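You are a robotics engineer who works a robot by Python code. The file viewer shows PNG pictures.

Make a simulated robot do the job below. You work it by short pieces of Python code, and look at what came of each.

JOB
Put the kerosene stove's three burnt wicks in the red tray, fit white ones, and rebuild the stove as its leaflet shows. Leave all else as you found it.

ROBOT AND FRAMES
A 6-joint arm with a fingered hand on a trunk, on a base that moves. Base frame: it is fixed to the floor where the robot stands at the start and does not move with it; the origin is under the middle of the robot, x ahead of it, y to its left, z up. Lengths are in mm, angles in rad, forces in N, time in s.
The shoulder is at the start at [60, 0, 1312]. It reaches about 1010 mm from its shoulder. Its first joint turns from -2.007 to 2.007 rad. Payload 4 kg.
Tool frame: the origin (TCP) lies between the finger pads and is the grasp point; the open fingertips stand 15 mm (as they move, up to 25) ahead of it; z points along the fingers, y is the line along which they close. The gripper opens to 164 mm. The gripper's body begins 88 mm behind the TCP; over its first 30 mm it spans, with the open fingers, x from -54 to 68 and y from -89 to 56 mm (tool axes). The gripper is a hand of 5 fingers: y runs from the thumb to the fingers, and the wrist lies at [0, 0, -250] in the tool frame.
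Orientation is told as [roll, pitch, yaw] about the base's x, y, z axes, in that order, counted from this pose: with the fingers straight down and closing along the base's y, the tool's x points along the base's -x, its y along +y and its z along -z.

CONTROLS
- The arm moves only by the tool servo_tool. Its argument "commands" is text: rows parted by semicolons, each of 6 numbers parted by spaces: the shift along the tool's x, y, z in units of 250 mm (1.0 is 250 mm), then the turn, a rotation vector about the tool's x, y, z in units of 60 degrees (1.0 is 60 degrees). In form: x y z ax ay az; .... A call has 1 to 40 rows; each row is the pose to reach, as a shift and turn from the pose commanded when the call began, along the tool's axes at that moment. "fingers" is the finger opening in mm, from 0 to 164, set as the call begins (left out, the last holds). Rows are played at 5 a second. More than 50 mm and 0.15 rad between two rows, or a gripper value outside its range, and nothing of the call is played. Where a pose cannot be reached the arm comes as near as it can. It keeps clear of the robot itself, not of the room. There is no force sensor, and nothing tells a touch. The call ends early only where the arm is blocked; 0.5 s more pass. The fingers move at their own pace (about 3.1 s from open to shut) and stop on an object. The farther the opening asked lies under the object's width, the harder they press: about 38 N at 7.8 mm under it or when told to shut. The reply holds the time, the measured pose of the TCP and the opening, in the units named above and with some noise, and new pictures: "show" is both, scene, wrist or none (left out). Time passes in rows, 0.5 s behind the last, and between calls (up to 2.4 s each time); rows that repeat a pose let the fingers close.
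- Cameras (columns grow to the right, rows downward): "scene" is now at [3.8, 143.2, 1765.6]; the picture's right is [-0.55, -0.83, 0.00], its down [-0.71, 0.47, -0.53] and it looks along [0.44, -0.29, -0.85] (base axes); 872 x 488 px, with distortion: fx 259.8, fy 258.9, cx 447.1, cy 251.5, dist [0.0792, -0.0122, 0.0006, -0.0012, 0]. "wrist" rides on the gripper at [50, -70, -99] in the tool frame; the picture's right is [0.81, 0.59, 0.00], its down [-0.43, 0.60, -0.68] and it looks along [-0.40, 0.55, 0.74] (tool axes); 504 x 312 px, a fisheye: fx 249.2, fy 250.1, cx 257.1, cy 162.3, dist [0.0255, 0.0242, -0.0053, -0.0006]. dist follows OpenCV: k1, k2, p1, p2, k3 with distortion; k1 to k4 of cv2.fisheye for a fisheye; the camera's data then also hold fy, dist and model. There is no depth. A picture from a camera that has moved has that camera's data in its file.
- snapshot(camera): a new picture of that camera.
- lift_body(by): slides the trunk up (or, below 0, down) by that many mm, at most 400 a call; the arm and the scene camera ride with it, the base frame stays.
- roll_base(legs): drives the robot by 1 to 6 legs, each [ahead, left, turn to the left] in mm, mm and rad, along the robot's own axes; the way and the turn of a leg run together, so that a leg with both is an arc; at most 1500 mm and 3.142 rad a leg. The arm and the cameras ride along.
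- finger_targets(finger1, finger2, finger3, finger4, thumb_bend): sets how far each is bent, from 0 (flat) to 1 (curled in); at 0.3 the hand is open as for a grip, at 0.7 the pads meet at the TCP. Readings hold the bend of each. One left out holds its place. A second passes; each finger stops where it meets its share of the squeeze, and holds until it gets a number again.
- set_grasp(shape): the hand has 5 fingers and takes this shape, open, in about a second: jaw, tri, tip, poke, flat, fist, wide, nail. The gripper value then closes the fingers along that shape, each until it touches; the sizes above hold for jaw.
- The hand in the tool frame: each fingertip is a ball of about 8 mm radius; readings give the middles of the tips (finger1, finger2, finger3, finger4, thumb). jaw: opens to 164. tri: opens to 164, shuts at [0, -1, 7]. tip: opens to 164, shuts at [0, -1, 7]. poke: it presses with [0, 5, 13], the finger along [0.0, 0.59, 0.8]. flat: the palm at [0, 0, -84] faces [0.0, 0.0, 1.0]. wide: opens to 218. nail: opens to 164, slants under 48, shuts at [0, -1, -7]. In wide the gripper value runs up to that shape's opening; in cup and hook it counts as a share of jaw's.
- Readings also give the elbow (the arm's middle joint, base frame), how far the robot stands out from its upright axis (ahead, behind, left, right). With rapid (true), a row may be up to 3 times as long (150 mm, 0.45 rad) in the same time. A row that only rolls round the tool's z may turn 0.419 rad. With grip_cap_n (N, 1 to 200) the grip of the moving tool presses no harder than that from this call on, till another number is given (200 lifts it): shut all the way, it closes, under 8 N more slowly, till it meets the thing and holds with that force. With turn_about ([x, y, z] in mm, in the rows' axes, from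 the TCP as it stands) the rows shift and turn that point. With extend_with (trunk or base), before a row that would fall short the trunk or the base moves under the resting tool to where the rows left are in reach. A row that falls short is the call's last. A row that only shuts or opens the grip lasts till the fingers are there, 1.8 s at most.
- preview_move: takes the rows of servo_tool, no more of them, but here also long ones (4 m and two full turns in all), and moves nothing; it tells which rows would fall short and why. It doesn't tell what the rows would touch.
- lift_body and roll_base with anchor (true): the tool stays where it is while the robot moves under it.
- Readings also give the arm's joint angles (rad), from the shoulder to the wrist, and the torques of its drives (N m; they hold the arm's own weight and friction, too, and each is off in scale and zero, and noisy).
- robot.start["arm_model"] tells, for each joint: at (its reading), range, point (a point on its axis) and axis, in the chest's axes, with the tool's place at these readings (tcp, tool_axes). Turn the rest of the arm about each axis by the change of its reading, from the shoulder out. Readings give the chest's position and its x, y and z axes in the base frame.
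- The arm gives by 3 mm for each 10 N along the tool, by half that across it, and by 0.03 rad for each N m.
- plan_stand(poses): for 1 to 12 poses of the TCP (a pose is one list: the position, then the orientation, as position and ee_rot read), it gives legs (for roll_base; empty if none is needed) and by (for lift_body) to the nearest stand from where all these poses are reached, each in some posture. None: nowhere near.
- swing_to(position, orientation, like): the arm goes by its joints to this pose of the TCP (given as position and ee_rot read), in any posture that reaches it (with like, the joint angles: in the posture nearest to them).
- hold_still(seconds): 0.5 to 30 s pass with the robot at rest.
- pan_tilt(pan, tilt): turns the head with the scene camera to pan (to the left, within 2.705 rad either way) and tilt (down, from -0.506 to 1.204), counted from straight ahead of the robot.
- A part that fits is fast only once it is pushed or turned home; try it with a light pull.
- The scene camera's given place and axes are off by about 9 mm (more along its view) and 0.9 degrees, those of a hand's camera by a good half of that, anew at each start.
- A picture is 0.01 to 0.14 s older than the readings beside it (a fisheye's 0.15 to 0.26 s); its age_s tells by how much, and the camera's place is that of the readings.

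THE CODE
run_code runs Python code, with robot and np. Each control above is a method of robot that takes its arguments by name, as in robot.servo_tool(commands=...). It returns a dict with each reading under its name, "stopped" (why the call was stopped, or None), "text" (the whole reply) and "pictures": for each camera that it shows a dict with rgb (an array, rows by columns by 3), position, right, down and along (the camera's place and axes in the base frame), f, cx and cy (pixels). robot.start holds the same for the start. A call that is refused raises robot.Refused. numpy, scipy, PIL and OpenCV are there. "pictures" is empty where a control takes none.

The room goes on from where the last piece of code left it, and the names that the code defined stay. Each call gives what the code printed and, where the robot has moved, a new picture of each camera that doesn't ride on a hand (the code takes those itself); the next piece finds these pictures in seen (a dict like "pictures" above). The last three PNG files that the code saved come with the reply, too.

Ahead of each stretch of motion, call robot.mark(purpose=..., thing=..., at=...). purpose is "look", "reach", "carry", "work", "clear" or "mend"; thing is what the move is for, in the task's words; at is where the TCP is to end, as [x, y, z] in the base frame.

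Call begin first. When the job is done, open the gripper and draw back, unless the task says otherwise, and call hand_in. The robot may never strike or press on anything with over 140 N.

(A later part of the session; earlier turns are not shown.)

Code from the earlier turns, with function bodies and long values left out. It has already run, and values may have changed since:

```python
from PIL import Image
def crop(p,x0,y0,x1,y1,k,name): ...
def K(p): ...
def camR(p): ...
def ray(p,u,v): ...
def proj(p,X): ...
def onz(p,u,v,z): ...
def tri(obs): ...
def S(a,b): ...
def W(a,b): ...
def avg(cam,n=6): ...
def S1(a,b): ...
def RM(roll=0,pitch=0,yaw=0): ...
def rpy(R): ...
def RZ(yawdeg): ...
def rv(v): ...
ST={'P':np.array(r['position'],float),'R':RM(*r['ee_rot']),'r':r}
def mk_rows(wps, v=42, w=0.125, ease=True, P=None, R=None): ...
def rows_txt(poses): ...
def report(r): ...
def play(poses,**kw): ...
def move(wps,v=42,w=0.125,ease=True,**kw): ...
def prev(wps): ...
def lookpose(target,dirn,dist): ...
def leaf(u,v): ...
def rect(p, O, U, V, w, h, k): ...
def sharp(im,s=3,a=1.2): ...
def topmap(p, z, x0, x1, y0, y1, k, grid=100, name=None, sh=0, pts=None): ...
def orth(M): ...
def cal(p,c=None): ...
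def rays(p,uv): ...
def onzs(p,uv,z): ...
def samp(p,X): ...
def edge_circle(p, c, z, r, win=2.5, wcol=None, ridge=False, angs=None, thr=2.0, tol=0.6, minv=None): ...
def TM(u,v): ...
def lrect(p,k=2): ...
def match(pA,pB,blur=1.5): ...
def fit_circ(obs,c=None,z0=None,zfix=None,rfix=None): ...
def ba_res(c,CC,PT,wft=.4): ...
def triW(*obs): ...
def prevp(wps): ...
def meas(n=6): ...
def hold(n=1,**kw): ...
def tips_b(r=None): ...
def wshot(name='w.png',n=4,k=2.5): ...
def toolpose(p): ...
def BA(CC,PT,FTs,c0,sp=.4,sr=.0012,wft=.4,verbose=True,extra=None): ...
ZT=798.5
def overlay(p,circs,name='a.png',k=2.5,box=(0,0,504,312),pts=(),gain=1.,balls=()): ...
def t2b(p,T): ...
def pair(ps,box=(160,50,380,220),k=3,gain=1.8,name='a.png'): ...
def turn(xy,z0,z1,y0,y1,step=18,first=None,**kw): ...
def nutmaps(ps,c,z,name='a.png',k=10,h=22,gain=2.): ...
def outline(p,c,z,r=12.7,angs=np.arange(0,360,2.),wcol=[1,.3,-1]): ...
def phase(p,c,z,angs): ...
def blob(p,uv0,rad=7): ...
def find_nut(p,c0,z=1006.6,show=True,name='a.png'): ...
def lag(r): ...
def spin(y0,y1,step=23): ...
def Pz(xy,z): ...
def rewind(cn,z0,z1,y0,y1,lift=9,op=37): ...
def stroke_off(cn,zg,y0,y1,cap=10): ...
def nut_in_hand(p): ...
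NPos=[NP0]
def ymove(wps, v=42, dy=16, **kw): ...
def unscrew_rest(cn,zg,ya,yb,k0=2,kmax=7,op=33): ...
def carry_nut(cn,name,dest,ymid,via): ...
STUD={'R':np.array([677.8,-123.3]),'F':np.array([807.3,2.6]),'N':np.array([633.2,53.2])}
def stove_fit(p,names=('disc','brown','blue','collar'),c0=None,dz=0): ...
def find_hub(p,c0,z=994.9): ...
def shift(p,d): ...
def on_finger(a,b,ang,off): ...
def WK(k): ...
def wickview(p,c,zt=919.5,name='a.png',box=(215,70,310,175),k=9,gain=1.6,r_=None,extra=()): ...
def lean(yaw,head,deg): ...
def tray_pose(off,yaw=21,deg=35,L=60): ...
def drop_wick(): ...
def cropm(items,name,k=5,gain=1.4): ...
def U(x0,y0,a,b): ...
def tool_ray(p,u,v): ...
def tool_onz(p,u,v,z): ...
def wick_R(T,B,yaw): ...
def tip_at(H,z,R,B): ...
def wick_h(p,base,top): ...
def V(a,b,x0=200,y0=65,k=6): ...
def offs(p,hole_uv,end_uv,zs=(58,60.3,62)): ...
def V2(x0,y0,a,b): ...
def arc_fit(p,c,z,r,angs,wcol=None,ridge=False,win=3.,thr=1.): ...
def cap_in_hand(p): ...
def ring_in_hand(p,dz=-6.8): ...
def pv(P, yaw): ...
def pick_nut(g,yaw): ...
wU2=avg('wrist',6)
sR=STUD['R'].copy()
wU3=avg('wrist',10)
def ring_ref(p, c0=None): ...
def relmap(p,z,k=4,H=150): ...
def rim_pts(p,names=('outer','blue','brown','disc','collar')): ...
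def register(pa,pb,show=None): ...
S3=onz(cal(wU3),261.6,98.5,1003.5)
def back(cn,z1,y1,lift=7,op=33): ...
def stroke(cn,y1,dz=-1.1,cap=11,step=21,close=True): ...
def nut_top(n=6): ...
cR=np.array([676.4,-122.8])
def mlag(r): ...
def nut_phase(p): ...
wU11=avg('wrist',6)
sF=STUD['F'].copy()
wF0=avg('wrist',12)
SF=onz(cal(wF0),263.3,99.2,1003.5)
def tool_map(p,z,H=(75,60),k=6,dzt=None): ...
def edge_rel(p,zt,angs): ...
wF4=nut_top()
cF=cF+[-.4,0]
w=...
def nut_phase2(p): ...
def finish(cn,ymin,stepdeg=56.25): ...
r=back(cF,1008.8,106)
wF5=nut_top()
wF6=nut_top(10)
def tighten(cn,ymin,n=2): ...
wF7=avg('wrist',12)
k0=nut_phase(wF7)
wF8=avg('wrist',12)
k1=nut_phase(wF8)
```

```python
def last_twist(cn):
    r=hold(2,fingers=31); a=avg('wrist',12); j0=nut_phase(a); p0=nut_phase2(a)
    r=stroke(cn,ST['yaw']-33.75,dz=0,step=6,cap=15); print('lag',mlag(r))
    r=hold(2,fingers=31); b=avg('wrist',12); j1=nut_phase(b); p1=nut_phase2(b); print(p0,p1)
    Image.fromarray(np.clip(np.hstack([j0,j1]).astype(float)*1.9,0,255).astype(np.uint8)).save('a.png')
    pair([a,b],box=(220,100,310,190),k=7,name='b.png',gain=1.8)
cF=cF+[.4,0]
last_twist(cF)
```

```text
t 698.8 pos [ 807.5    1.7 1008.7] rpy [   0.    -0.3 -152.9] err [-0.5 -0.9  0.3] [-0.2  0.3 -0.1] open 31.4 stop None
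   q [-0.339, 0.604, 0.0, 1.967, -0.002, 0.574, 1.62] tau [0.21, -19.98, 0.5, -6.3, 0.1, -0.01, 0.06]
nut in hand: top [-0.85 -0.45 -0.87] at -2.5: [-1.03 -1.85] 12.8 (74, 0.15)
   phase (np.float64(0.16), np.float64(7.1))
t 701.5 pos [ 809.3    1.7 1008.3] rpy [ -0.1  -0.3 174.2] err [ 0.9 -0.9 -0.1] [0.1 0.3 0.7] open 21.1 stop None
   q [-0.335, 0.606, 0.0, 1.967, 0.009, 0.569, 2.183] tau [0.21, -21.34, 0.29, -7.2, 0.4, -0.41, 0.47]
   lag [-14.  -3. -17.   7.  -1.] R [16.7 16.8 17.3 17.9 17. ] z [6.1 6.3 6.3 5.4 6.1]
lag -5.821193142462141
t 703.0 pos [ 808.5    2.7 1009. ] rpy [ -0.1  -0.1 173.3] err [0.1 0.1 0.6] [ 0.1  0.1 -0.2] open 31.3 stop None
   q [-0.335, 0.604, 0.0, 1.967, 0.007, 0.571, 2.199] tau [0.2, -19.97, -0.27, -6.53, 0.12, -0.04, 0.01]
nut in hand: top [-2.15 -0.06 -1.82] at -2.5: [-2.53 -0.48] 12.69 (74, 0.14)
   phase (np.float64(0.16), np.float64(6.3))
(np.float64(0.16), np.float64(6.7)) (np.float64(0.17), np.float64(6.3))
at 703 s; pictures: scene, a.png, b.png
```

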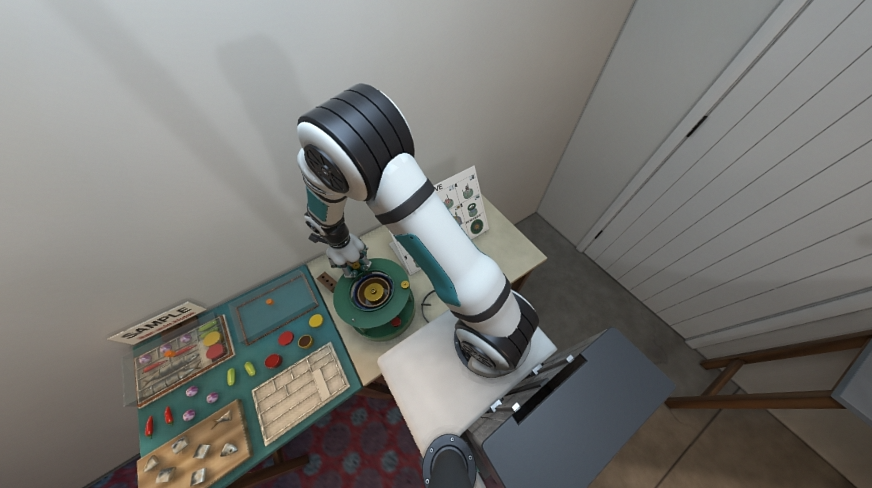

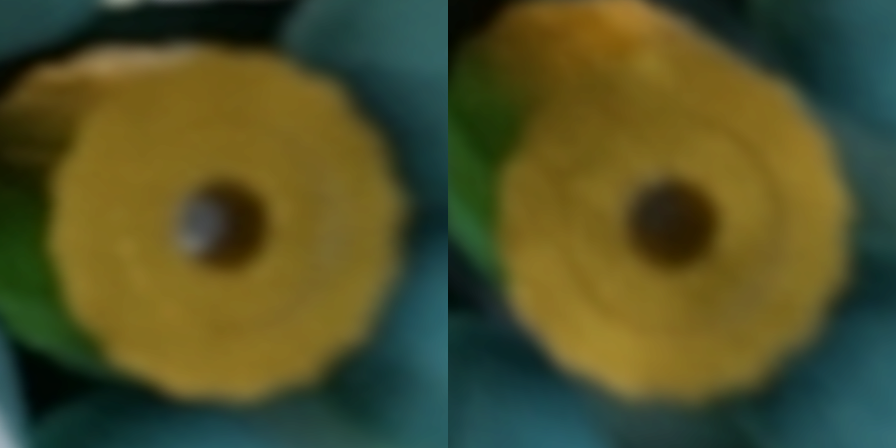

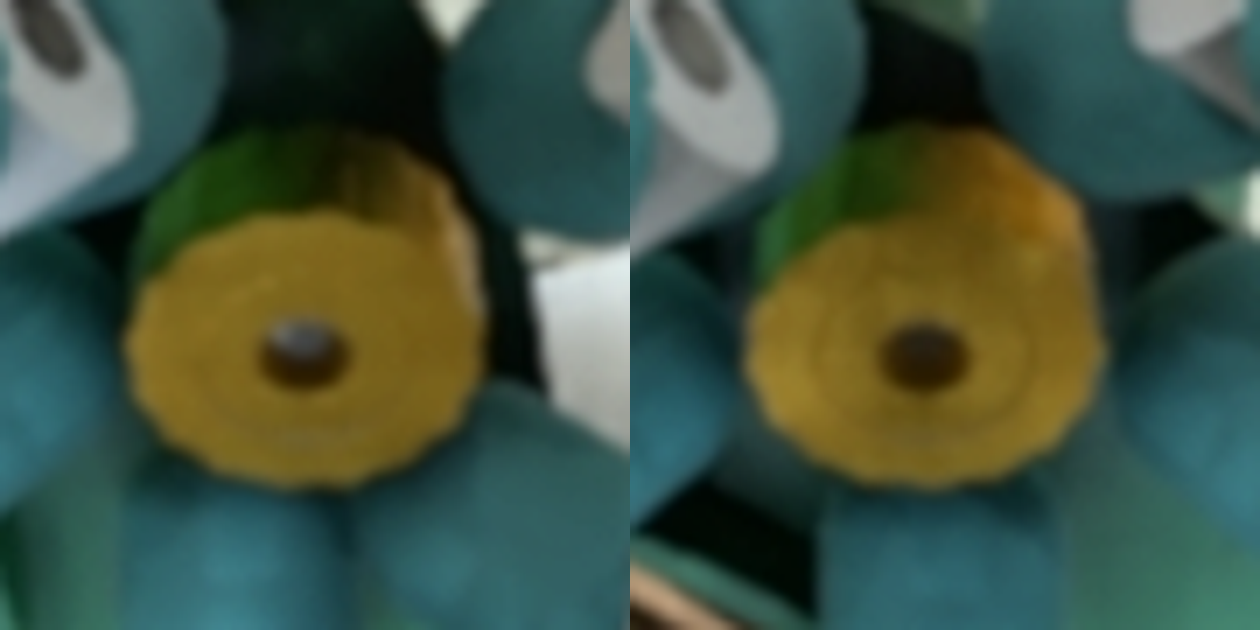

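```python
n2=np.array(NPos[2][:2])
robot.mark(purpose='reach',thing='third brass nut',at=[*n2,814.8])
y0=ST['yaw']
r=ymove([(Pz(cF,1028),y0,10),([795,-30,1045],y0+12,30),([712,-260,1030],y0+80,42),([655,-445,900],-35,40),(Pz(n2,862),-10,26),(Pz(n2,846),-10,12),(Pz(n2,840),-10,4)],dy=15,fingers=35,grip_cap_n=11); lag(r)
wU12=avg('wrist',8)
c_=find_nut(wU12,n2,ZT+14); print(c_-toolpose(wU12)[0][:2])
overlay(cal(wU12),[(c_,ZT+14,12.6)],'a.png',k=6,box=(170,30,350,190),gain=1.3)
```

```text
t 708.3 pos [ 638.4 -471.3  842.1] rpy [  0.1   0.1 -10.1] err [0.3 0.1 2.1] [ 0.1  0.1 -0.1] open 36.1 stop None
   q [0.932, 0.913, 0.0, 2.232, -0.159, -0.002, -1.984] tau [0.21, -19.89, -0.06, -1.06, 0.13, -0.15, 0.15]
   lag [-1.  0. -2. -1. -1.] R [25.1 25.6 25.1 25.1 26. ] z [6.1 5.9 5.5 6.  6.1]
nut [ 637.8  -471.49   11.49] (61, 0.2) phase (np.float64(0.02), np.float64(6.2))
[0.77 0.41]
at 708 s; pictures: scene, a.png
```

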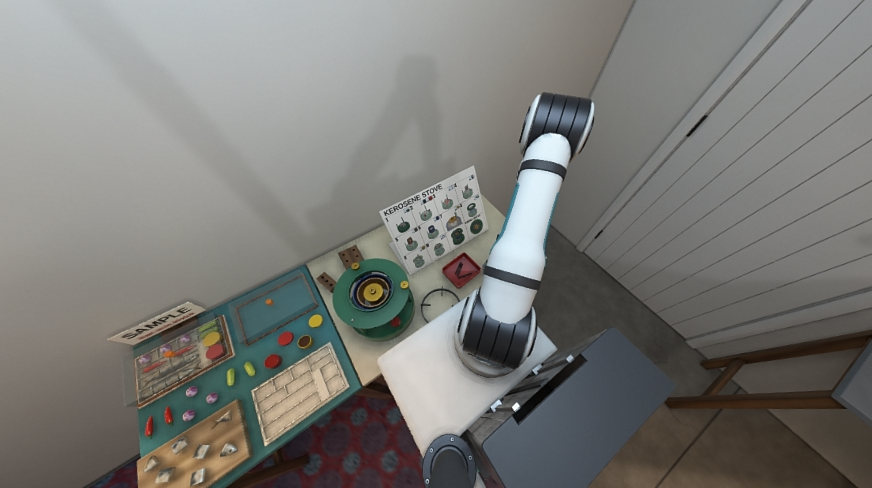

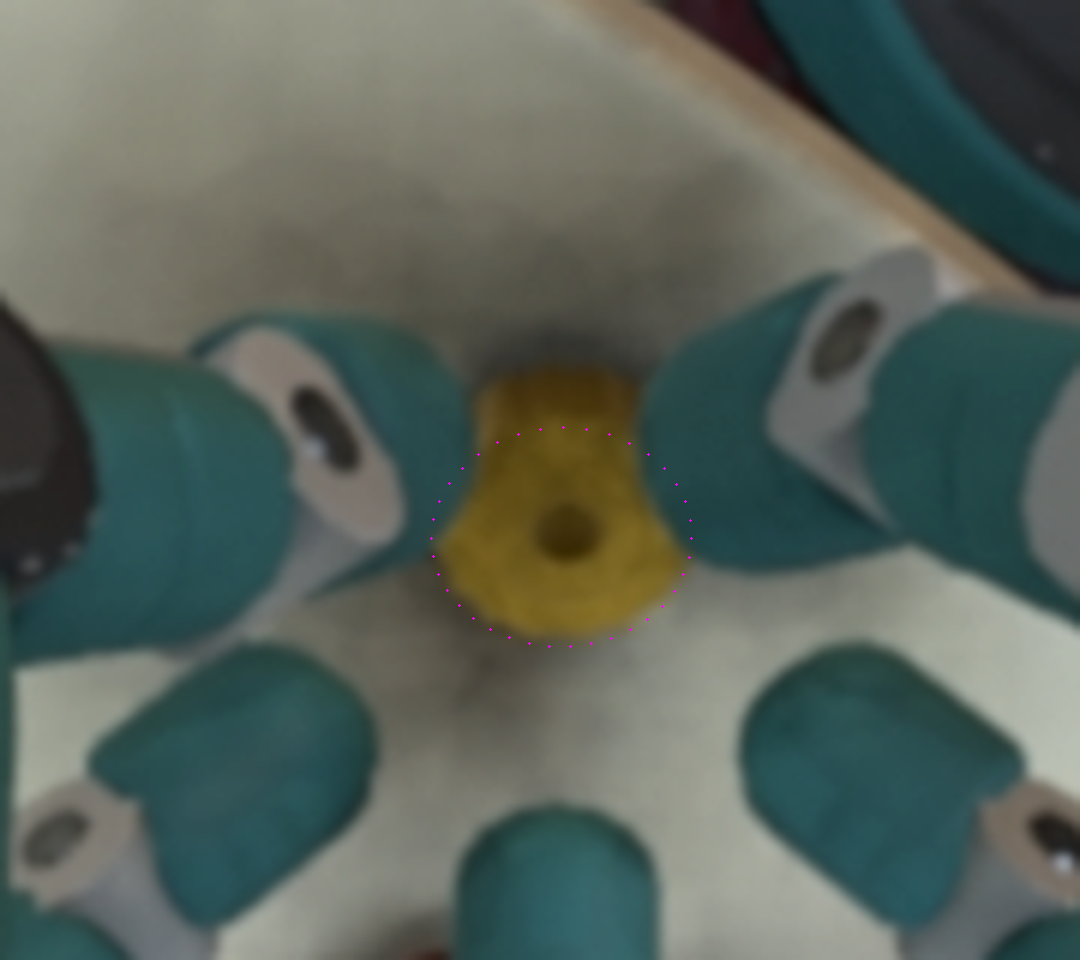

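```python
gn=n2+[-.5,0]
r=pick_nut(gn,-10)
robot.mark(purpose='carry',thing='third brass nut',at=[633.2,53.2,1014])
r=play([(Pz(gn,z),RZ(-10)) for z in [815,818,824,833]]); lag(r)
wU13=avg('wrist',6); nh=nut_in_hand(wU13)
assert 19<r['opening']<24 and -4.5<nh[2]<0
sN=STUD['N'].copy()
r=ymove([([655,-445,895],0,30),([712,-255,1040],48,38),([690,-70,1072],92,38),([642,40,1076],121,32),(Pz(sN,1070),126,14),(Pz(sN,1058),126,5)],dy=8.3); lag(r)
wM0=avg('wrist',12); nhN=nut_in_hand(wM0); print(toolpose(wM0)[0])
overlay(cal(wM0),[(sN,1003.5,3),(sN,992,4)],'a.png',k=18,box=(235,70,290,120),gain=1.5)
overlay(cal(wM0),[(sN,1003.5,3),(sN,992,4)],'b.png',k=2.5,gain=1.2)
```

```text
t 709.6 pos [ 637.1 -472.1  815.3] rpy [  0.    0.1 -10.2] err [-0.5 -0.7  2. ] [ 0.   0.1 -0.2] open 36.2 stop None
   q [0.934, 0.993, 0.0, 2.189, 0.014, -0.04, -2.157] tau [0.3, -18.61, 0.19, -1.29, 0.12, -0.21, 0.11]
   lag [-1.  0. -2. -1.  2.] R [25.1 25.6 25.1 25.1 25.1] z [6.1 5.9 5.5 6.  5.9]
t 710.8 pos [ 636.4 -471.3  814.4] rpy [  0.    0.1 -10.1] err [-1.2  0.1  1.1] [ 0.   0.1 -0.1] open 25.2 stop None
   q [0.934, 0.997, 0.0, 2.187, 0.014, -0.04, -2.157] tau [-0.05, -19.19, 0.12, -1.09, 0.03, -0.14, 0.16]
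   lag [ 3. -0.  2.  3. -1.] R [17.6 18.8 18.  16.7 18.3] z [6.1 4.3 5.  4.9 5.5]
t 712.1 pos [ 635.9 -470.2  835.4] rpy [  0.    0.1 -10.1] err [-1.7  1.2  2.4] [ 0.   0.1 -0.1] open 25.3 stop None
   q [0.93, 0.934, 0.0, 2.224, 0.033, -0.016, -2.175] tau [0.01, -19.54, 0.42, -1.53, 0.22, 0.0, 0.1]
   lag [ 1. -2. -1. -3. -1.] R [17.8 18.2 17.3 15.9 18.3] z [6.  5.6 5.5 5.6 5.5]
nut in hand: top [ 1.13  0.08 -0.72] at -2.5: [2.15 1.13] 12.84 (70, 0.17)
Traceback (most recent call last):
  File "code205", line 6, in <module>
    assert 19<r['opening']<24 and -4.5<nh[2]<0
           ^^^^^^^^^^^^^^^^^^^^^^^^^^^^^^^^^^^
AssertionError
at 712 s; pictures: scene
```

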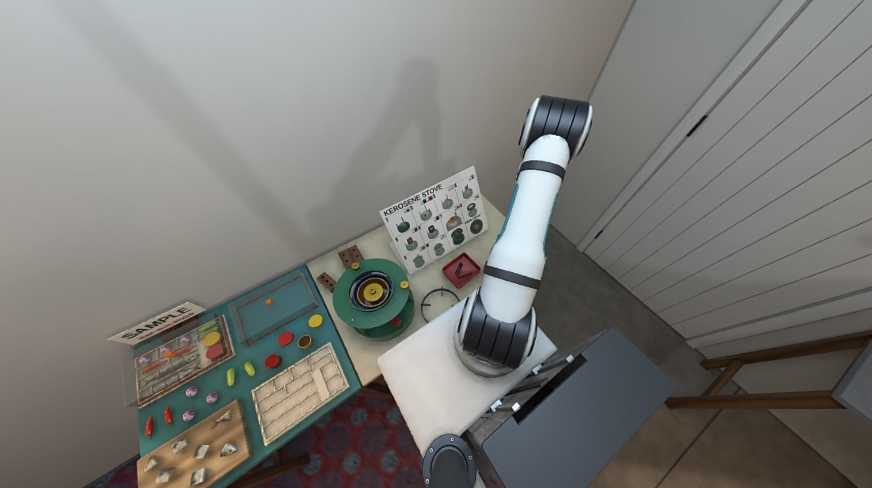

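```python
pair([wU11,wU13],box=(190,60,340,200),k=4.6,name='a.png',gain=1.5)
```

```text
at 712 s; pictures: a.png
```

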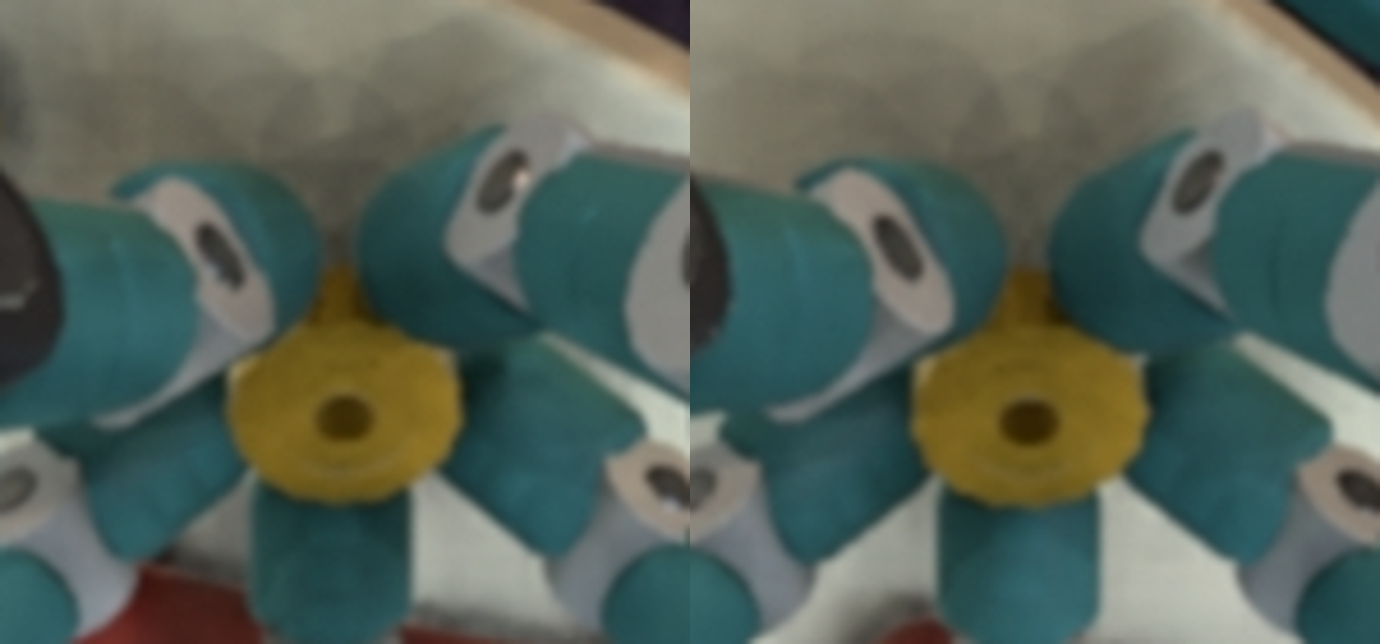

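```python
sN=STUD['N'].copy()
r=ymove([([655,-445,895],0,30),([712,-255,1040],48,38),([690,-70,1072],92,38),([642,40,1076],121,32),(Pz(sN,1070),126,14),(Pz(sN,1058),126,5)],dy=8.3); lag(r)
wM0=avg('wrist',12); nhN=nut_in_hand(wM0); print(toolpose(wM0)[0])
overlay(cal(wM0),[(sN,1003.5,3),(sN,992,4)],'a.png',k=18,box=(235,70,290,120),gain=1.5)
overlay(cal(wM0),[(sN,1003.5,3),(sN,992,4)],'b.png',k=2.5,gain=1.2)
```

```text
t 717.7 pos [ 633.7   52.6 1057.9] rpy [  0.1  -0.2 125.8] err [ 0.5 -0.6 -0.1] [ 0.1  0.2 -0.2] open 25.3 stop None
   q [-0.684, 0.298, 0.0, 2.307, 0.005, 0.538, -2.904] tau [0.61, -14.28, 0.49, -7.35, 0.24, 0.0, 0.02]
   lag [ 0. -1.  0.  2. -1.] R [17.9 18.1 18.  17.7 18.3] z [4.7 4.  5.4 5.1 5.5]
nut in hand: top [-2.14  1.   -4.18] at -2.5: [-0.75  1.04] 12.35 (34, 0.19)
[ 633.24   52.48 1058.04]
at 718 s; pictures: scene, a.png, b.png
```

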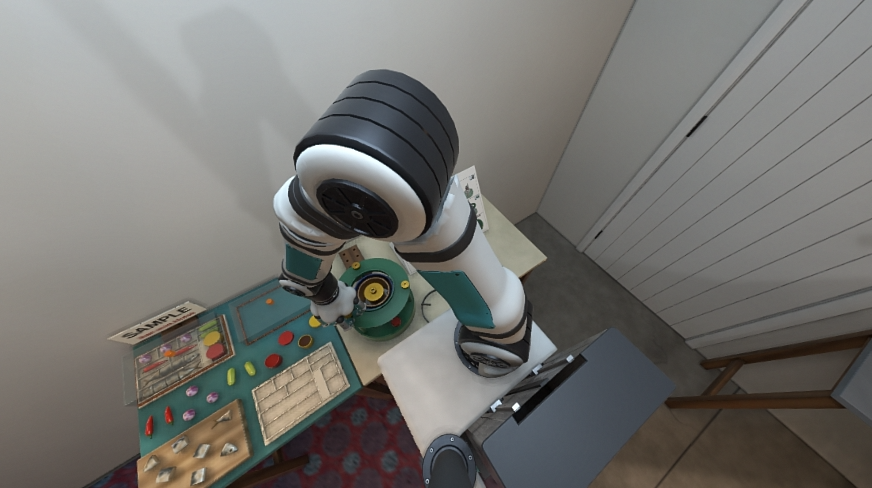

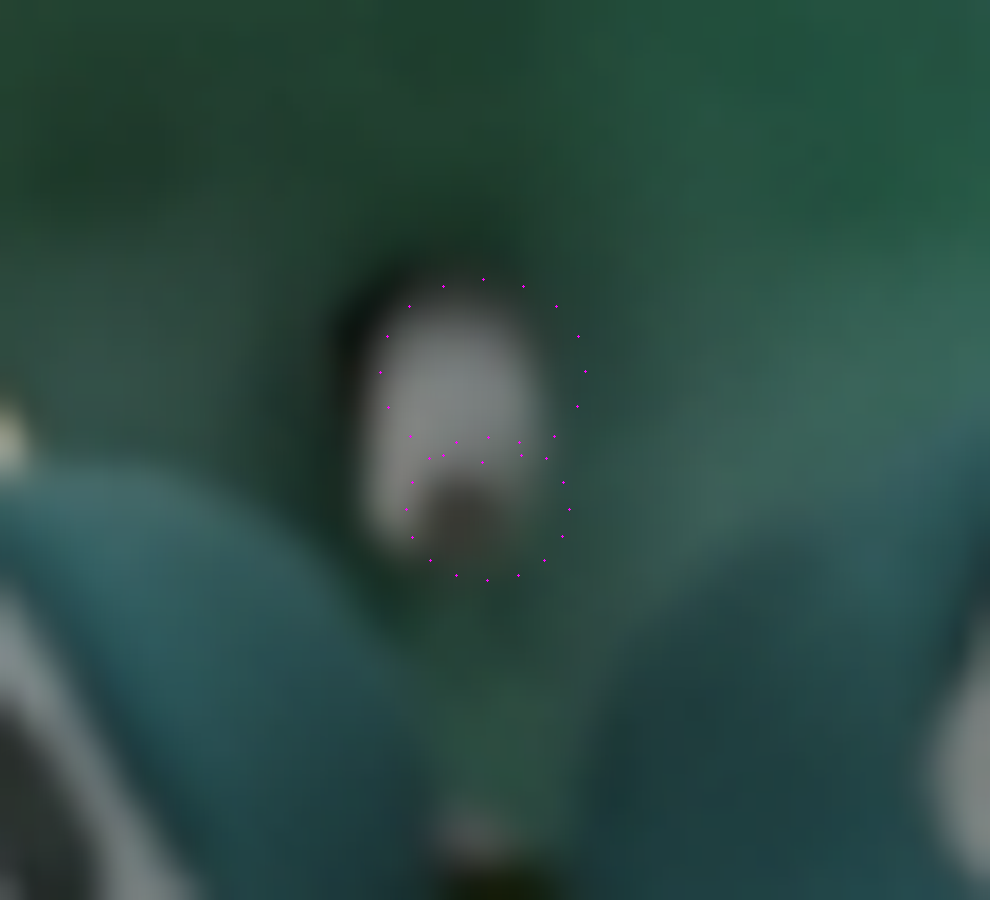

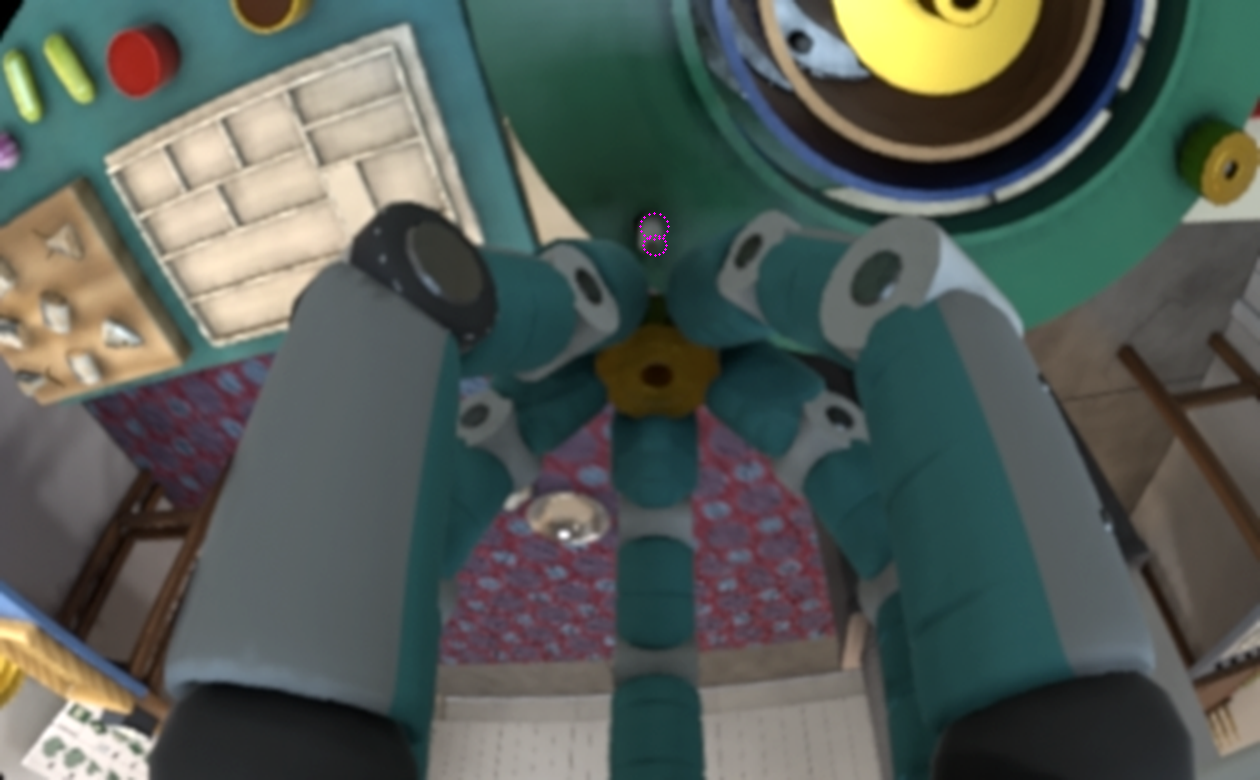

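```python
pair([wU13,wM0,wF0],box=(225,105,300,180),k=6.4,name='a.png',gain=2.2)
def hole_px(p):
    g=p['rgb'][140:162,250:276].astype(float)[...,0]; t=(np.percentile(g,70)+g.min())/2; w=np.clip(t-g,0,None); yy,xx=np.mgrid[140:162,250:276]
    m=(np.hypot(xx-262.5,yy-150)<8); w=w*m; return np.array([(w*xx).sum(),(w*yy).sum()])/w.sum()
for w in (wU2,wU3,wU11,wF0,wU13,wM0): print(hole_px(w).round(2))
```

```text
[263.74 150.06]
[263.07 149.91]
[264.5 150.5]
[263.7  150.23]
[263.23 151.36]
[262.34 149.57]
at 718 s; pictures: a.png
```

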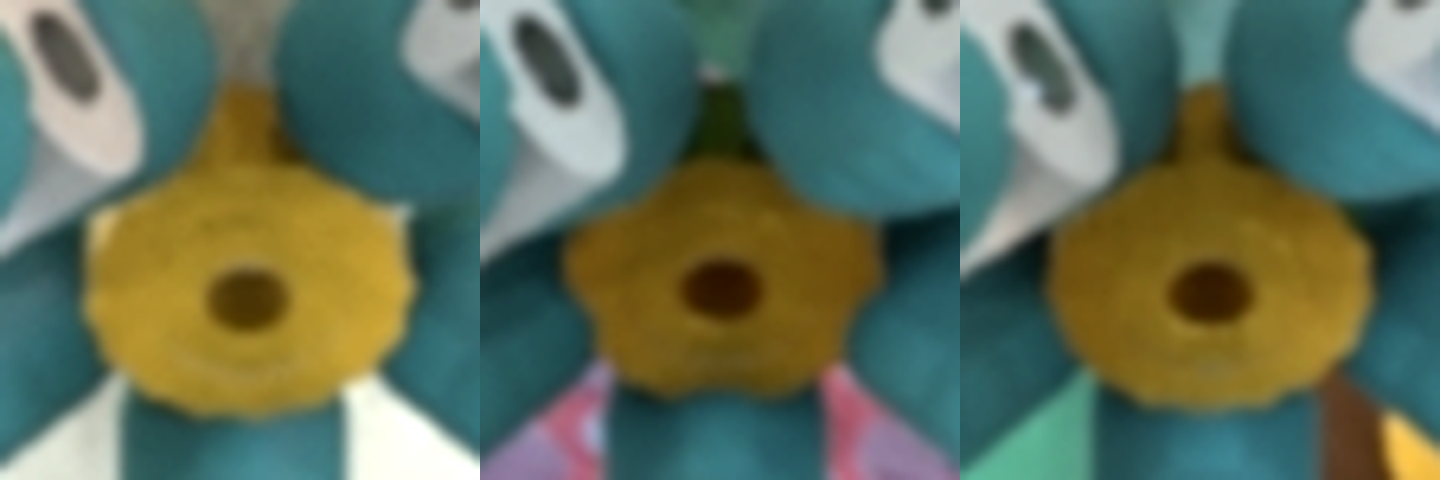

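```python
PM,RM_=toolpose(wM0); SN=onz(cal(wM0),260.1,98.1,1003.5); nc=PM+RM_@tool_onz(wM0,262.34,149.57,2.3); off=(SN-nc)[:2]; print(SN,nc,off)
# same measure at the far stud, where the final correction is known
PF,RF=toolpose(wF0); print('F',(SF-(PF+RF@tool_onz(wF0,263.7,150.23,2.0)))[:2],cF-sF); PR,RR=toolpose(wU3); print('R',(S3-(PR+RR@tool_onz(wU3,263.07,149.91,2.0)))[:2],cR-sR)
cN=sN+off
r=play([(Pz(cN,z),RZ(126)) for z in [1051,1040,1030,1024,1021.5,1019.5,1018,1017]]); lag(r)
wM1=avg('wrist',12); t=register(wM0,wM1); P=toolpose(wM1)[0]+t; nh=nut_in_hand(wM1); print('  tool',toolpose(wM1)[0].round(1),P.round(2),'stud - nut',(SN-P-nh).round(2),hole_px(wM1))
pair([wM0,wM1],box=(225,105,300,180),k=8,name='a.png',gain=2.2)
```

```text
[ 632.99   54.19 1003.5 ] [ 632.13   53.63 1055.74] [0.86 0.56]
F [ 0.61 -1.02] [1.06 0.  ]
R [-0.04 -0.28] [-1.4  0.5]
t 719.5 pos [ 634.4   54.1 1018.4] rpy [  0.1  -0.2 125.8] err [0.3 0.3 1.4] [ 0.1  0.2 -0.2] open 25.5 stop None
   q [-0.684, 0.41, 0.0, 2.299, 0.007, 0.435, -2.906] tau [0.63, -16.47, -0.21, -5.17, 0.19, -0.13, 0.1]
   lag [ 0.  1. -1. -1. -1.] R [17.9 18.8 19.6 18.1 18.3] z [4.7 5.5 4.9 4.9 5.5]
shift [-0.57  0.89 -1.35] rms 0.14 [('outer', 32), ('blue', 45), ('brown', 60), ('disc', 100), ('collar', 41)] sd [0.06 0.06 0.07]
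nut in hand: top [-1.41  1.02 -3.32] at -2.5: [-0.85  0.99] 12.42 (30, 0.22)
  tool [ 634.9   52.  1018.9] [ 634.3    52.94 1017.54] stud - nut [  0.1    0.23 -10.72] [262.66 149.53]
at 719 s; pictures: scene, a.png
```

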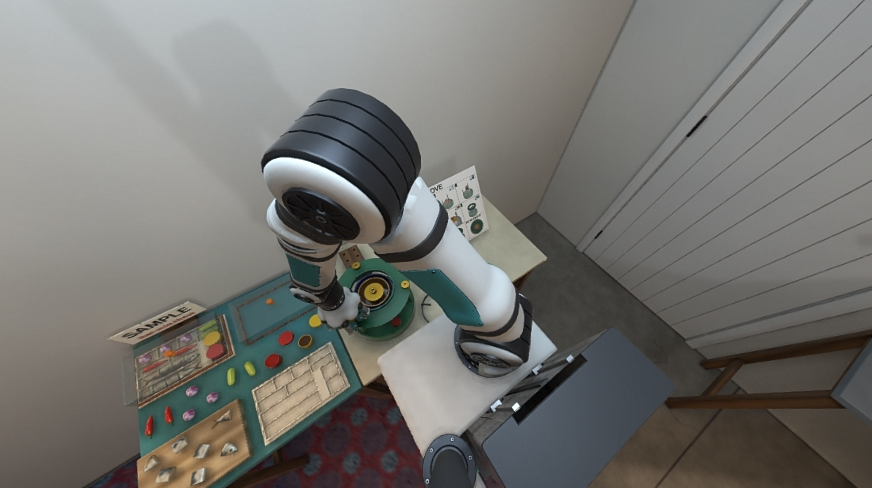

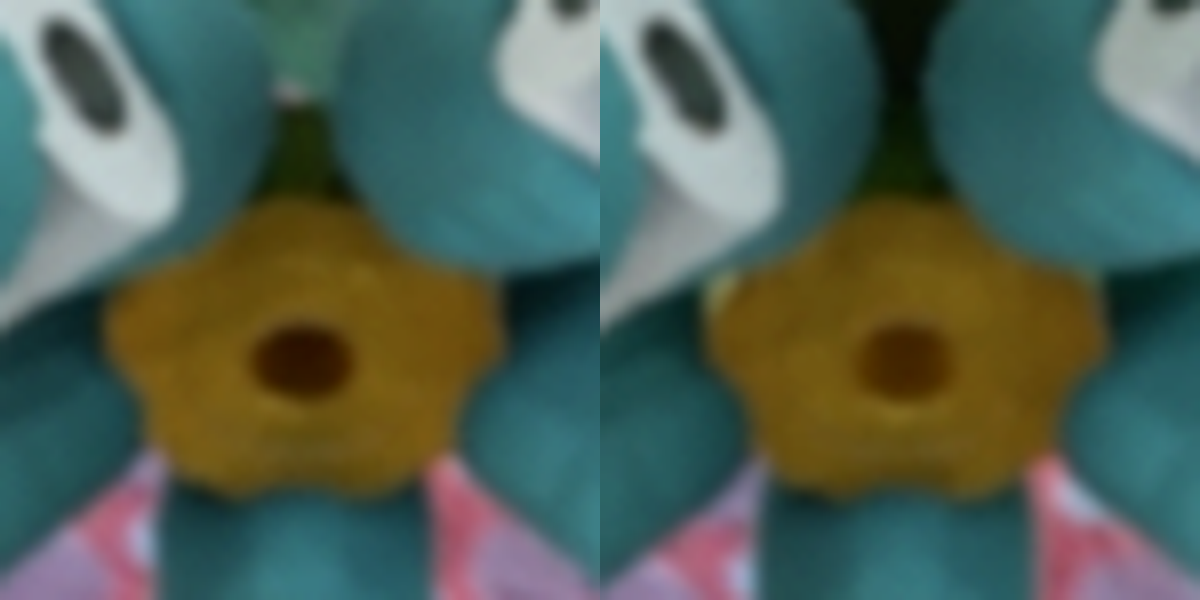

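```python
robot.mark(purpose='work',thing='third brass nut',at=[*cN,1009])
r=play([(Pz(cN,z),RZ(126)) for z in [1015.3,1013.5,1012,1011]]); lag(r)
w=nut_top()
assert r['position'][2]<1016
r=turn(cN,1011,1010.2,126,-200,step=21,first=8); ST['yaw']=-200; lag(r); wM3=nut_top()
r=back(cN,1010.0,126); wM4=nut_top()
pair([w,wM3,wM4],box=(220,100,310,190),k=5,name='a.png',gain=1.8)
```

```text
t 720.5 pos [ 634.4   53.5 1014. ] rpy [  0.1  -0.2 125.8] err [ 0.3 -0.3  3. ] [ 0.1  0.2 -0.2] open 25.6 stop None
   q [-0.684, 0.426, 0.0, 2.293, 0.007, 0.424, -2.904] tau [-0.2, -14.15, -0.23, -4.8, 0.0, -0.28, 0.11]
   lag [-1.  1. -1. -1. -2.] R [17.1 18.8 19.6 18.1 18. ] z [5.3 5.5 4.9 4.9 4.8]
nut in hand: top [-2.25  1.02 -3.3 ] at -2.5: [-1.57  1.02] 12.46 (46, 0.23)
   nut top z 1010.1
t 724.3 pos [ 634.5   53.9 1011.9] rpy [ -0.1  -0.2 160.1] err [0.4 0.1 1.7] [0.1 0.2 0.1] open 25.9 stop None
   q [-0.684, 0.426, 0.0, 2.297, 0.012, 0.417, 2.773] tau [0.79, -13.91, 0.2, -3.98, 0.26, -0.08, 0.16]
   lag [-1.  1.  1.  2.  1.] R [17.1 18.3 17.9 17.8 17. ] z [5.3 5.7 5.4 4.7 4.4]
nut in hand: top [-1.95  0.22 -1.94] at -2.5: [-2.29 -0.07] 12.61 (49, 0.21)
   nut top z 1009.9
t 729.6 pos [ 634.7   53.1 1010.9] rpy [  0.1   0.1 126.1] err [ 0.6 -0.7  0.9] [-0.2  0.   0.1] open 32.5 stop None
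   q [-0.686, 0.433, 0.0, 2.293, 0.0, 0.419, -2.901] tau [0.13, -15.4, 0.04, -5.14, 0.05, -0.19, 0.02]
nut in hand: top [-3.22  1.25 -1.99] at -2.5: [-3.61  1.27] 12.7 (66, 0.19)
   nut top z 1008.6
at 730 s; pictures: scene, a.png
```

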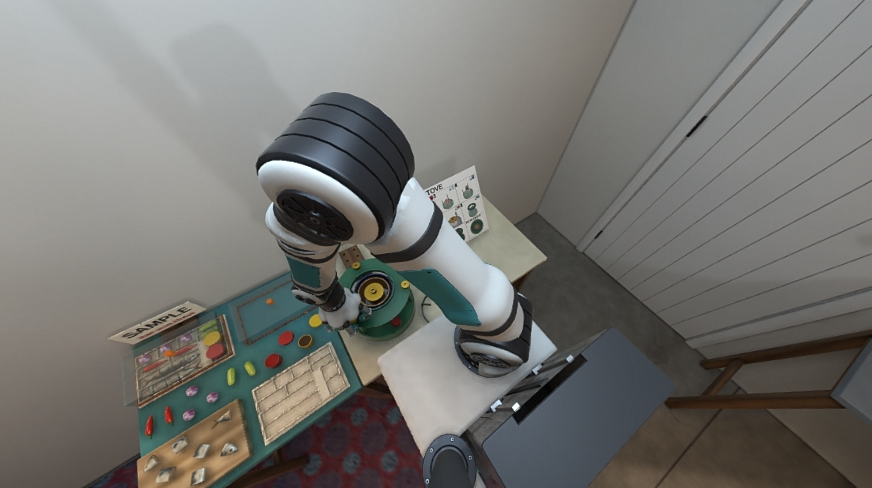

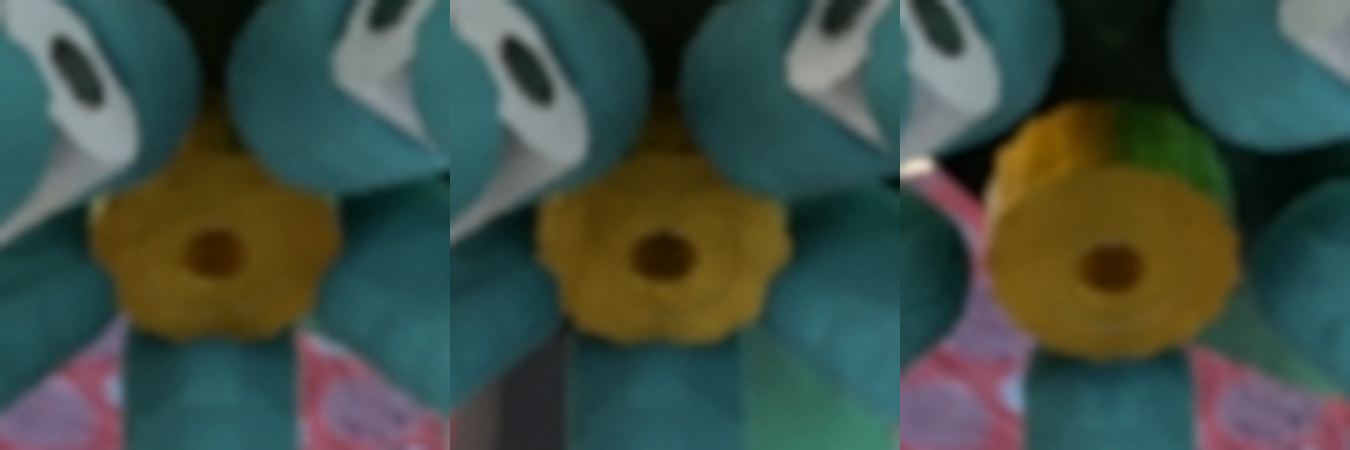

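```python
cN=cN+[-.9,.4]
r=stroke(cN,-200); w=nut_top()
for z in (1009.6,1009.2):
    if r['joint torques'][6]>.3: break
    r=back(cN,z,126); w1_=nut_top()
    r=stroke(cN,-200,dz=-1.0); w=nut_top()
pair([wM4,w1_,w],box=(220,100,310,190),k=5,name='a.png',gain=1.8)
```

```text
t 734.3 pos [ 634.    54.3 1009.4] rpy [ -0.1   0.1 160. ] err [0.8 0.1 0.5] [ 0.  -0.1 -0. ] open 20.3 stop None
   q [-0.688, 0.435, 0.0, 2.295, -0.002, 0.41, 2.793] tau [-0.44, -14.68, 0.33, -5.88, 0.12, -0.32, 0.19]
   lag [-2. -4.  3. -3. -1.] R [17.1 17.6 18.3 17.8 18.2] z [6.2 6.7 6.9 7.1 7. ]
nut in hand: top [-1.72  0.31  0.31] at -2.5: [-3.65 -1.09] 12.98 (74, 0.12)
   nut top z 1010.0
t 739.8 pos [ 634.4   54.4 1010.5] rpy [  0.3   0.1 125.8] err [1.2 0.2 0.9] [-0.2  0.2 -0.2] open 33.4 stop None
   q [-0.689, 0.435, 0.0, 2.293, 0.0, 0.415, -2.894] tau [0.62, -16.5, -0.11, -5.09, 0.14, -0.17, 0.12]
nut in hand: top [-1.66  0.47 -1.4 ] at -2.5: [-2.55  0.44] 12.77 (69, 0.18)
   nut top z 1008.6
t 745.1 pos [ 635.1   55.7 1009.7] rpy [  0.2  -0.1 159.7] err [1.9 1.5 1.1] [-0.2  0.2 -0.3] open 20.4 stop None
   q [-0.688, 0.436, 0.0, 2.292, 0.003, 0.415, 2.793] tau [1.26, -13.78, 0.31, -2.94, -0.1, 1.01, 0.08]
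   lag [-11.   5.  12.  14.   3.] R [16.5 19.  20.3 17.1 16. ] z [6.1 5.8 5.5 6.2 6.1]
nut in hand: top [-2.45 -1.2  -0.65] at -2.5: [-3.75 -2.15] 12.85 (74, 0.12)
   nut top z 1009.1
t 750.4 pos [ 633.6   54.8 1010.6] rpy [  0.2   0.1 125.9] err [0.4 0.6 1.4] [-0.2  0.1 -0.1] open 33.8 stop None
   q [-0.689, 0.435, 0.0, 2.295, 0.0, 0.415, -2.896] tau [-0.31, -15.74, -0.16, -4.91, 0.01, -0.21, 0.16]
nut in hand: top [-1.39  1.01 -3.7 ] at -2.5: [-0.31  1.09] 12.52 (65, 0.2)
   nut top z 1006.2
t 755.3 pos [ 634.3   54.  1008.6] rpy [  0.2  -0.1 159.8] err [ 1.1 -0.2  0.4] [-0.1  0.1 -0.2] open 20.7 stop None
   q [-0.688, 0.436, 0.0, 2.292, 0.002, 0.415, 2.794] tau [0.46, -15.08, -0.09, -3.18, -0.01, 0.32, 0.12]
   lag [ 1.  1. -3. 20. -0.] R [17.9 17.9 18.3 17.9 17.1] z [5.9 5.6 5.6 5.  5.9]
nut in hand: top [-2.21 -0.9  -2.3 ] at -2.5: [-2.35 -1.01] 12.61 (74, 0.18)
   nut top z 1006.4
at 755 s; pictures: scene, a.png
```

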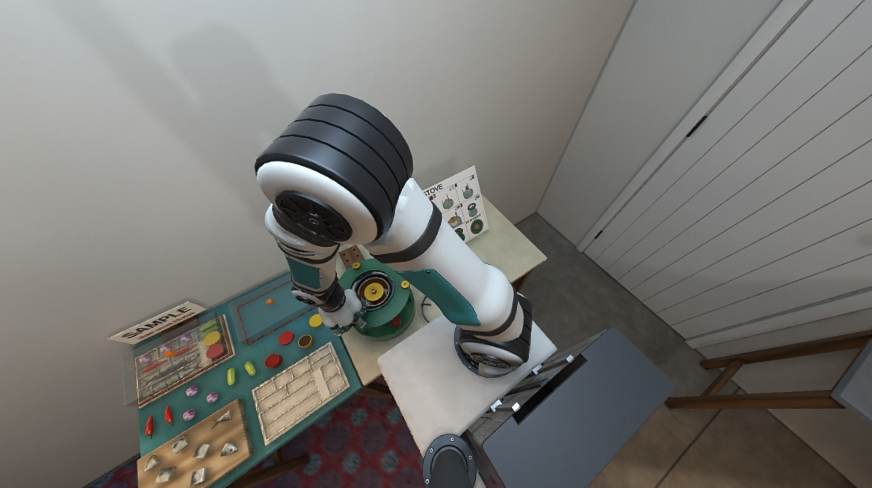

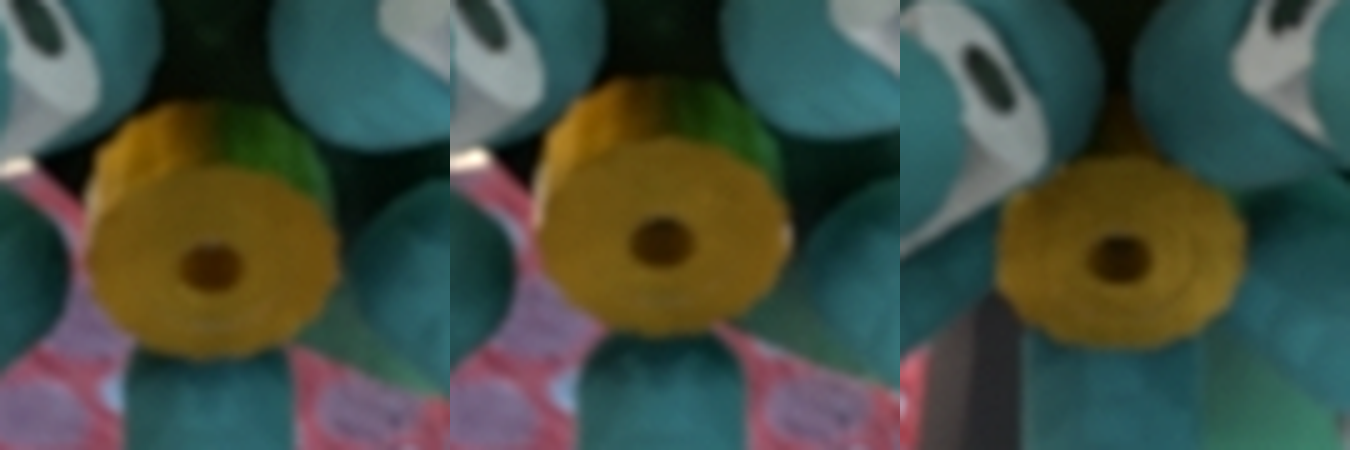

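```python
cN=cN+[-.3,-.2]
r=back(cN,1008.9,126); wM5=nut_top()
print(finish(cN,-170)); wM6=nut_top(10); print(ST['yaw'])
pair([wM5,wM6],box=(220,100,310,190),k=6,name='a.png',gain=1.8)
```

```text
t 760.7 pos [ 633.2   53.7 1011.2] rpy [  0.1   0.2 126.1] err [ 0.3 -0.3  2.3] [-0.3 -0.   0.1] open 32.9 stop None
   q [-0.691, 0.433, 0.0, 2.297, -0.005, 0.414, -2.892] tau [0.17, -16.06, 0.13, -4.72, 0.06, -0.19, 0.14]
nut in hand: top [-1.82  0.58 -4.01] at -2.5: [-0.57  0.63] 12.42 (67, 0.18)
   nut top z 1006.5
phase (np.float64(0.06), np.float64(-3.9))
t 763.6 pos [ 635.    53.9 1009.6] rpy [-0.2  0.1 69.4] err [ 2.1 -0.1  0.8] [-0.2 -0.1 -0.3] open 21.4 stop None
   q [-0.689, 0.433, 0.0, 2.299, -0.003, 0.407, -1.908] tau [-0.5, -15.84, 0.47, -3.33, 0.23, 0.45, 0.05]
   lag [ 1. -3. -1. -2.  2.] R [17.9 17.5 17.3 16.6 18.8] z [4.9 5.9 5.9 5.9 6.4]
   lag -0.4 tau7 0.05 phase (np.float64(0.11), np.float64(5.3)) change 9.2
t 765.0 pos [ 635.1   53.4 1009.5] rpy [-0.3 -0.2 13.3] err [ 2.2 -0.6  0.8] [-0.3 -0.2 -0.2] open 21.3 stop None
   q [-0.691, 0.435, 0.0, 2.297, -0.012, 0.41, -0.916] tau [-0.83, -14.82, 0.53, -3.76, 0.39, 0.66, 0.1]
   lag [ 1. -3. -1. -2.  2.] R [17.9 17.5 17.3 16.6 18.8] z [4.9 5.9 5.9 5.9 6.4]
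   lag -0.4 tau7 0.10 phase (np.float64(0.12), np.float64(-4.2)) change -9.5
t 766.4 pos [ 633.2   53.  1008.8] rpy [ -0.2  -0.3 -42.7] err [ 0.3 -1.   0.2] [-0.3 -0.1  0. ] open 20.9 stop None
   q [-0.691, 0.435, 0.0, 2.295, -0.01, 0.414, 0.059] tau [-1.03, -15.68, 0.18, -4.52, 0.63, 0.35, 0.22]
   lag [ 2. -3. -7. -3.  1.] R [17.5 18.7 17.6 16.  17.2] z [6.2 5.7 5.  6.3 5.9]
   lag -1.9 tau7 0.22 phase (np.float64(0.12), np.float64(-11.2)) change -7.0
t 768.0 pos [ 632.7   53.  1008.8] rpy [ -0.2  -0.1 -98.7] err [-0.2 -1.   0.3] [-0.1  0.2  0.3] open 20.9 stop None
   q [-0.686, 0.435, 0.0, 2.297, 0.009, 0.412, 1.014] tau [-1.54, -15.73, -0.01, -4.85, 0.75, 0.02, 0.41]
   lag [-10.  -3. -11.  -6.   1.] R [18.6 18.7 17.6 17.  17.2] z [6.3 5.7 6.  6.6 5.9]
   lag -5.9 tau7 0.41 phase (np.float64(0.16), np.float64(-5.2)) change 6.0
True
nut in hand: top [ 0.12 -0.67 -1.53] at -2.5: [ 0.69 -1.19] 12.73 (71, 0.17)
   nut top z 1006.6
-99.0
at 768 s; pictures: scene, a.png
```

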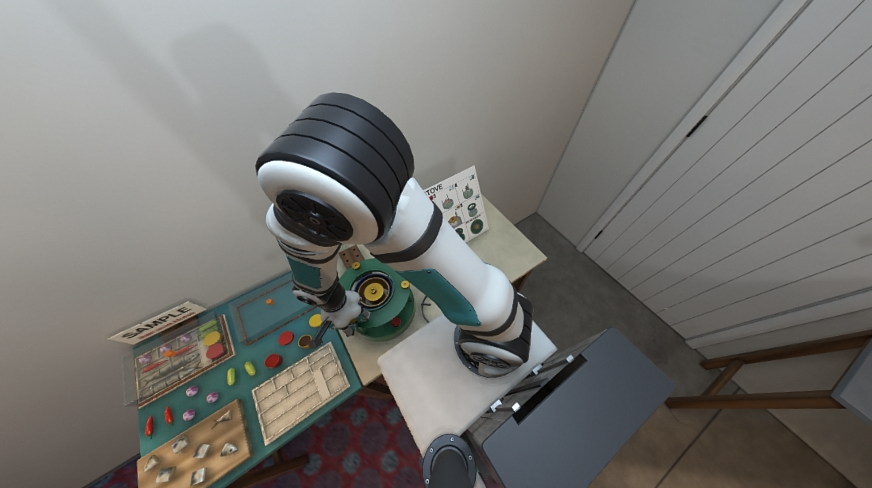

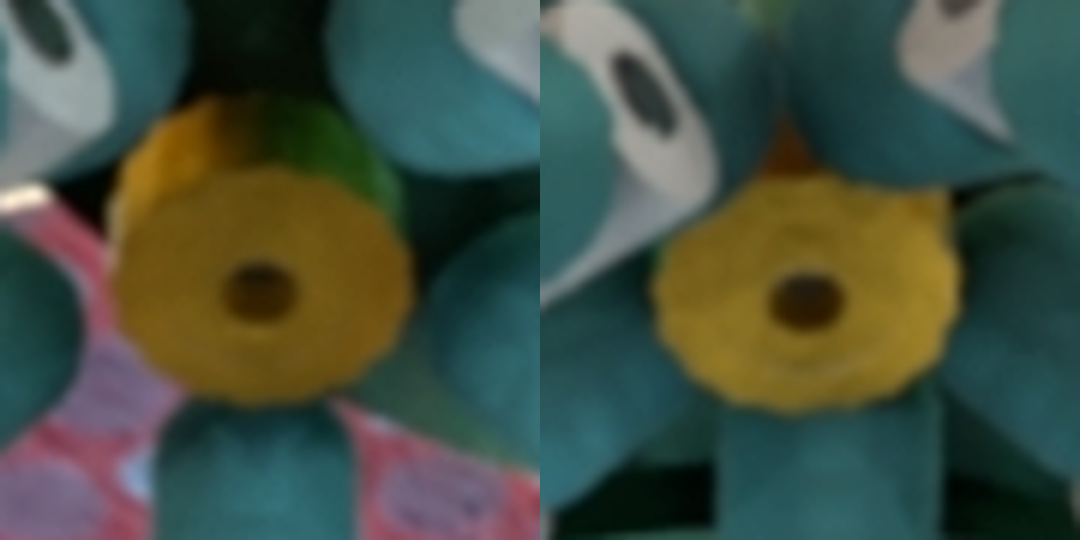

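```python
last_twist(cN); print(ST['yaw'])
```

```text
t 769.4 pos [ 633.2   54.8 1010.3] rpy [ -0.1  -0.2 -98.9] err [0.3 0.8 1.8] [-0.2  0.1  0.1] open 32.4 stop None
   q [-0.689, 0.435, 0.0, 2.297, 0.002, 0.412, 1.028] tau [0.4, -16.68, -0.1, -5.25, 0.09, 0.0, 0.13]
nut in hand: top [ 0.76 -1.18 -1.08] at -2.5: [ 1.65 -2.01] 12.78 (74, 0.13)
   phase (np.float64(0.14), np.float64(-7.7))
t 772.5 pos [ 632.5   54.2 1008.6] rpy [   0.1   -0.3 -132.4] err [-0.4  0.2  0.1] [-0.3  0.1  0.3] open 20.7 stop None
   q [-0.691, 0.436, 0.0, 2.293, -0.003, 0.417, 1.616] tau [0.21, -16.07, -0.02, -5.91, 0.47, -0.1, 0.37]
   lag [-11. -10.  -5. -11.   1.] R [17.5 17.7 18.1 16.9 17.1] z [5.5 5.6 5.6 5.9 5.7]
lag -7.286816169657982
t 774.1 pos [ 633.9   53.6 1009.7] rpy [   0.1   -0.3 -132.8] err [ 1.  -0.4  1.2] [-0.3  0.1 -0.1] open 30.2 stop None
   q [-0.689, 0.435, 0.0, 2.295, -0.003, 0.415, 1.621] tau [0.03, -15.89, 0.05, -5.39, 0.14, -0.05, 0.12]
nut in hand: top [-0.51 -0.78 -1.73] at -2.5: [-0.37 -1.43] 12.69 (74, 0.16)
   phase (np.float64(0.17), np.float64(5.6))
(np.float64(0.15), np.float64(-7.6)) (np.float64(0.18), np.float64(5.7))
-132.75
at 774 s; pictures: scene, a.png, b.png
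```

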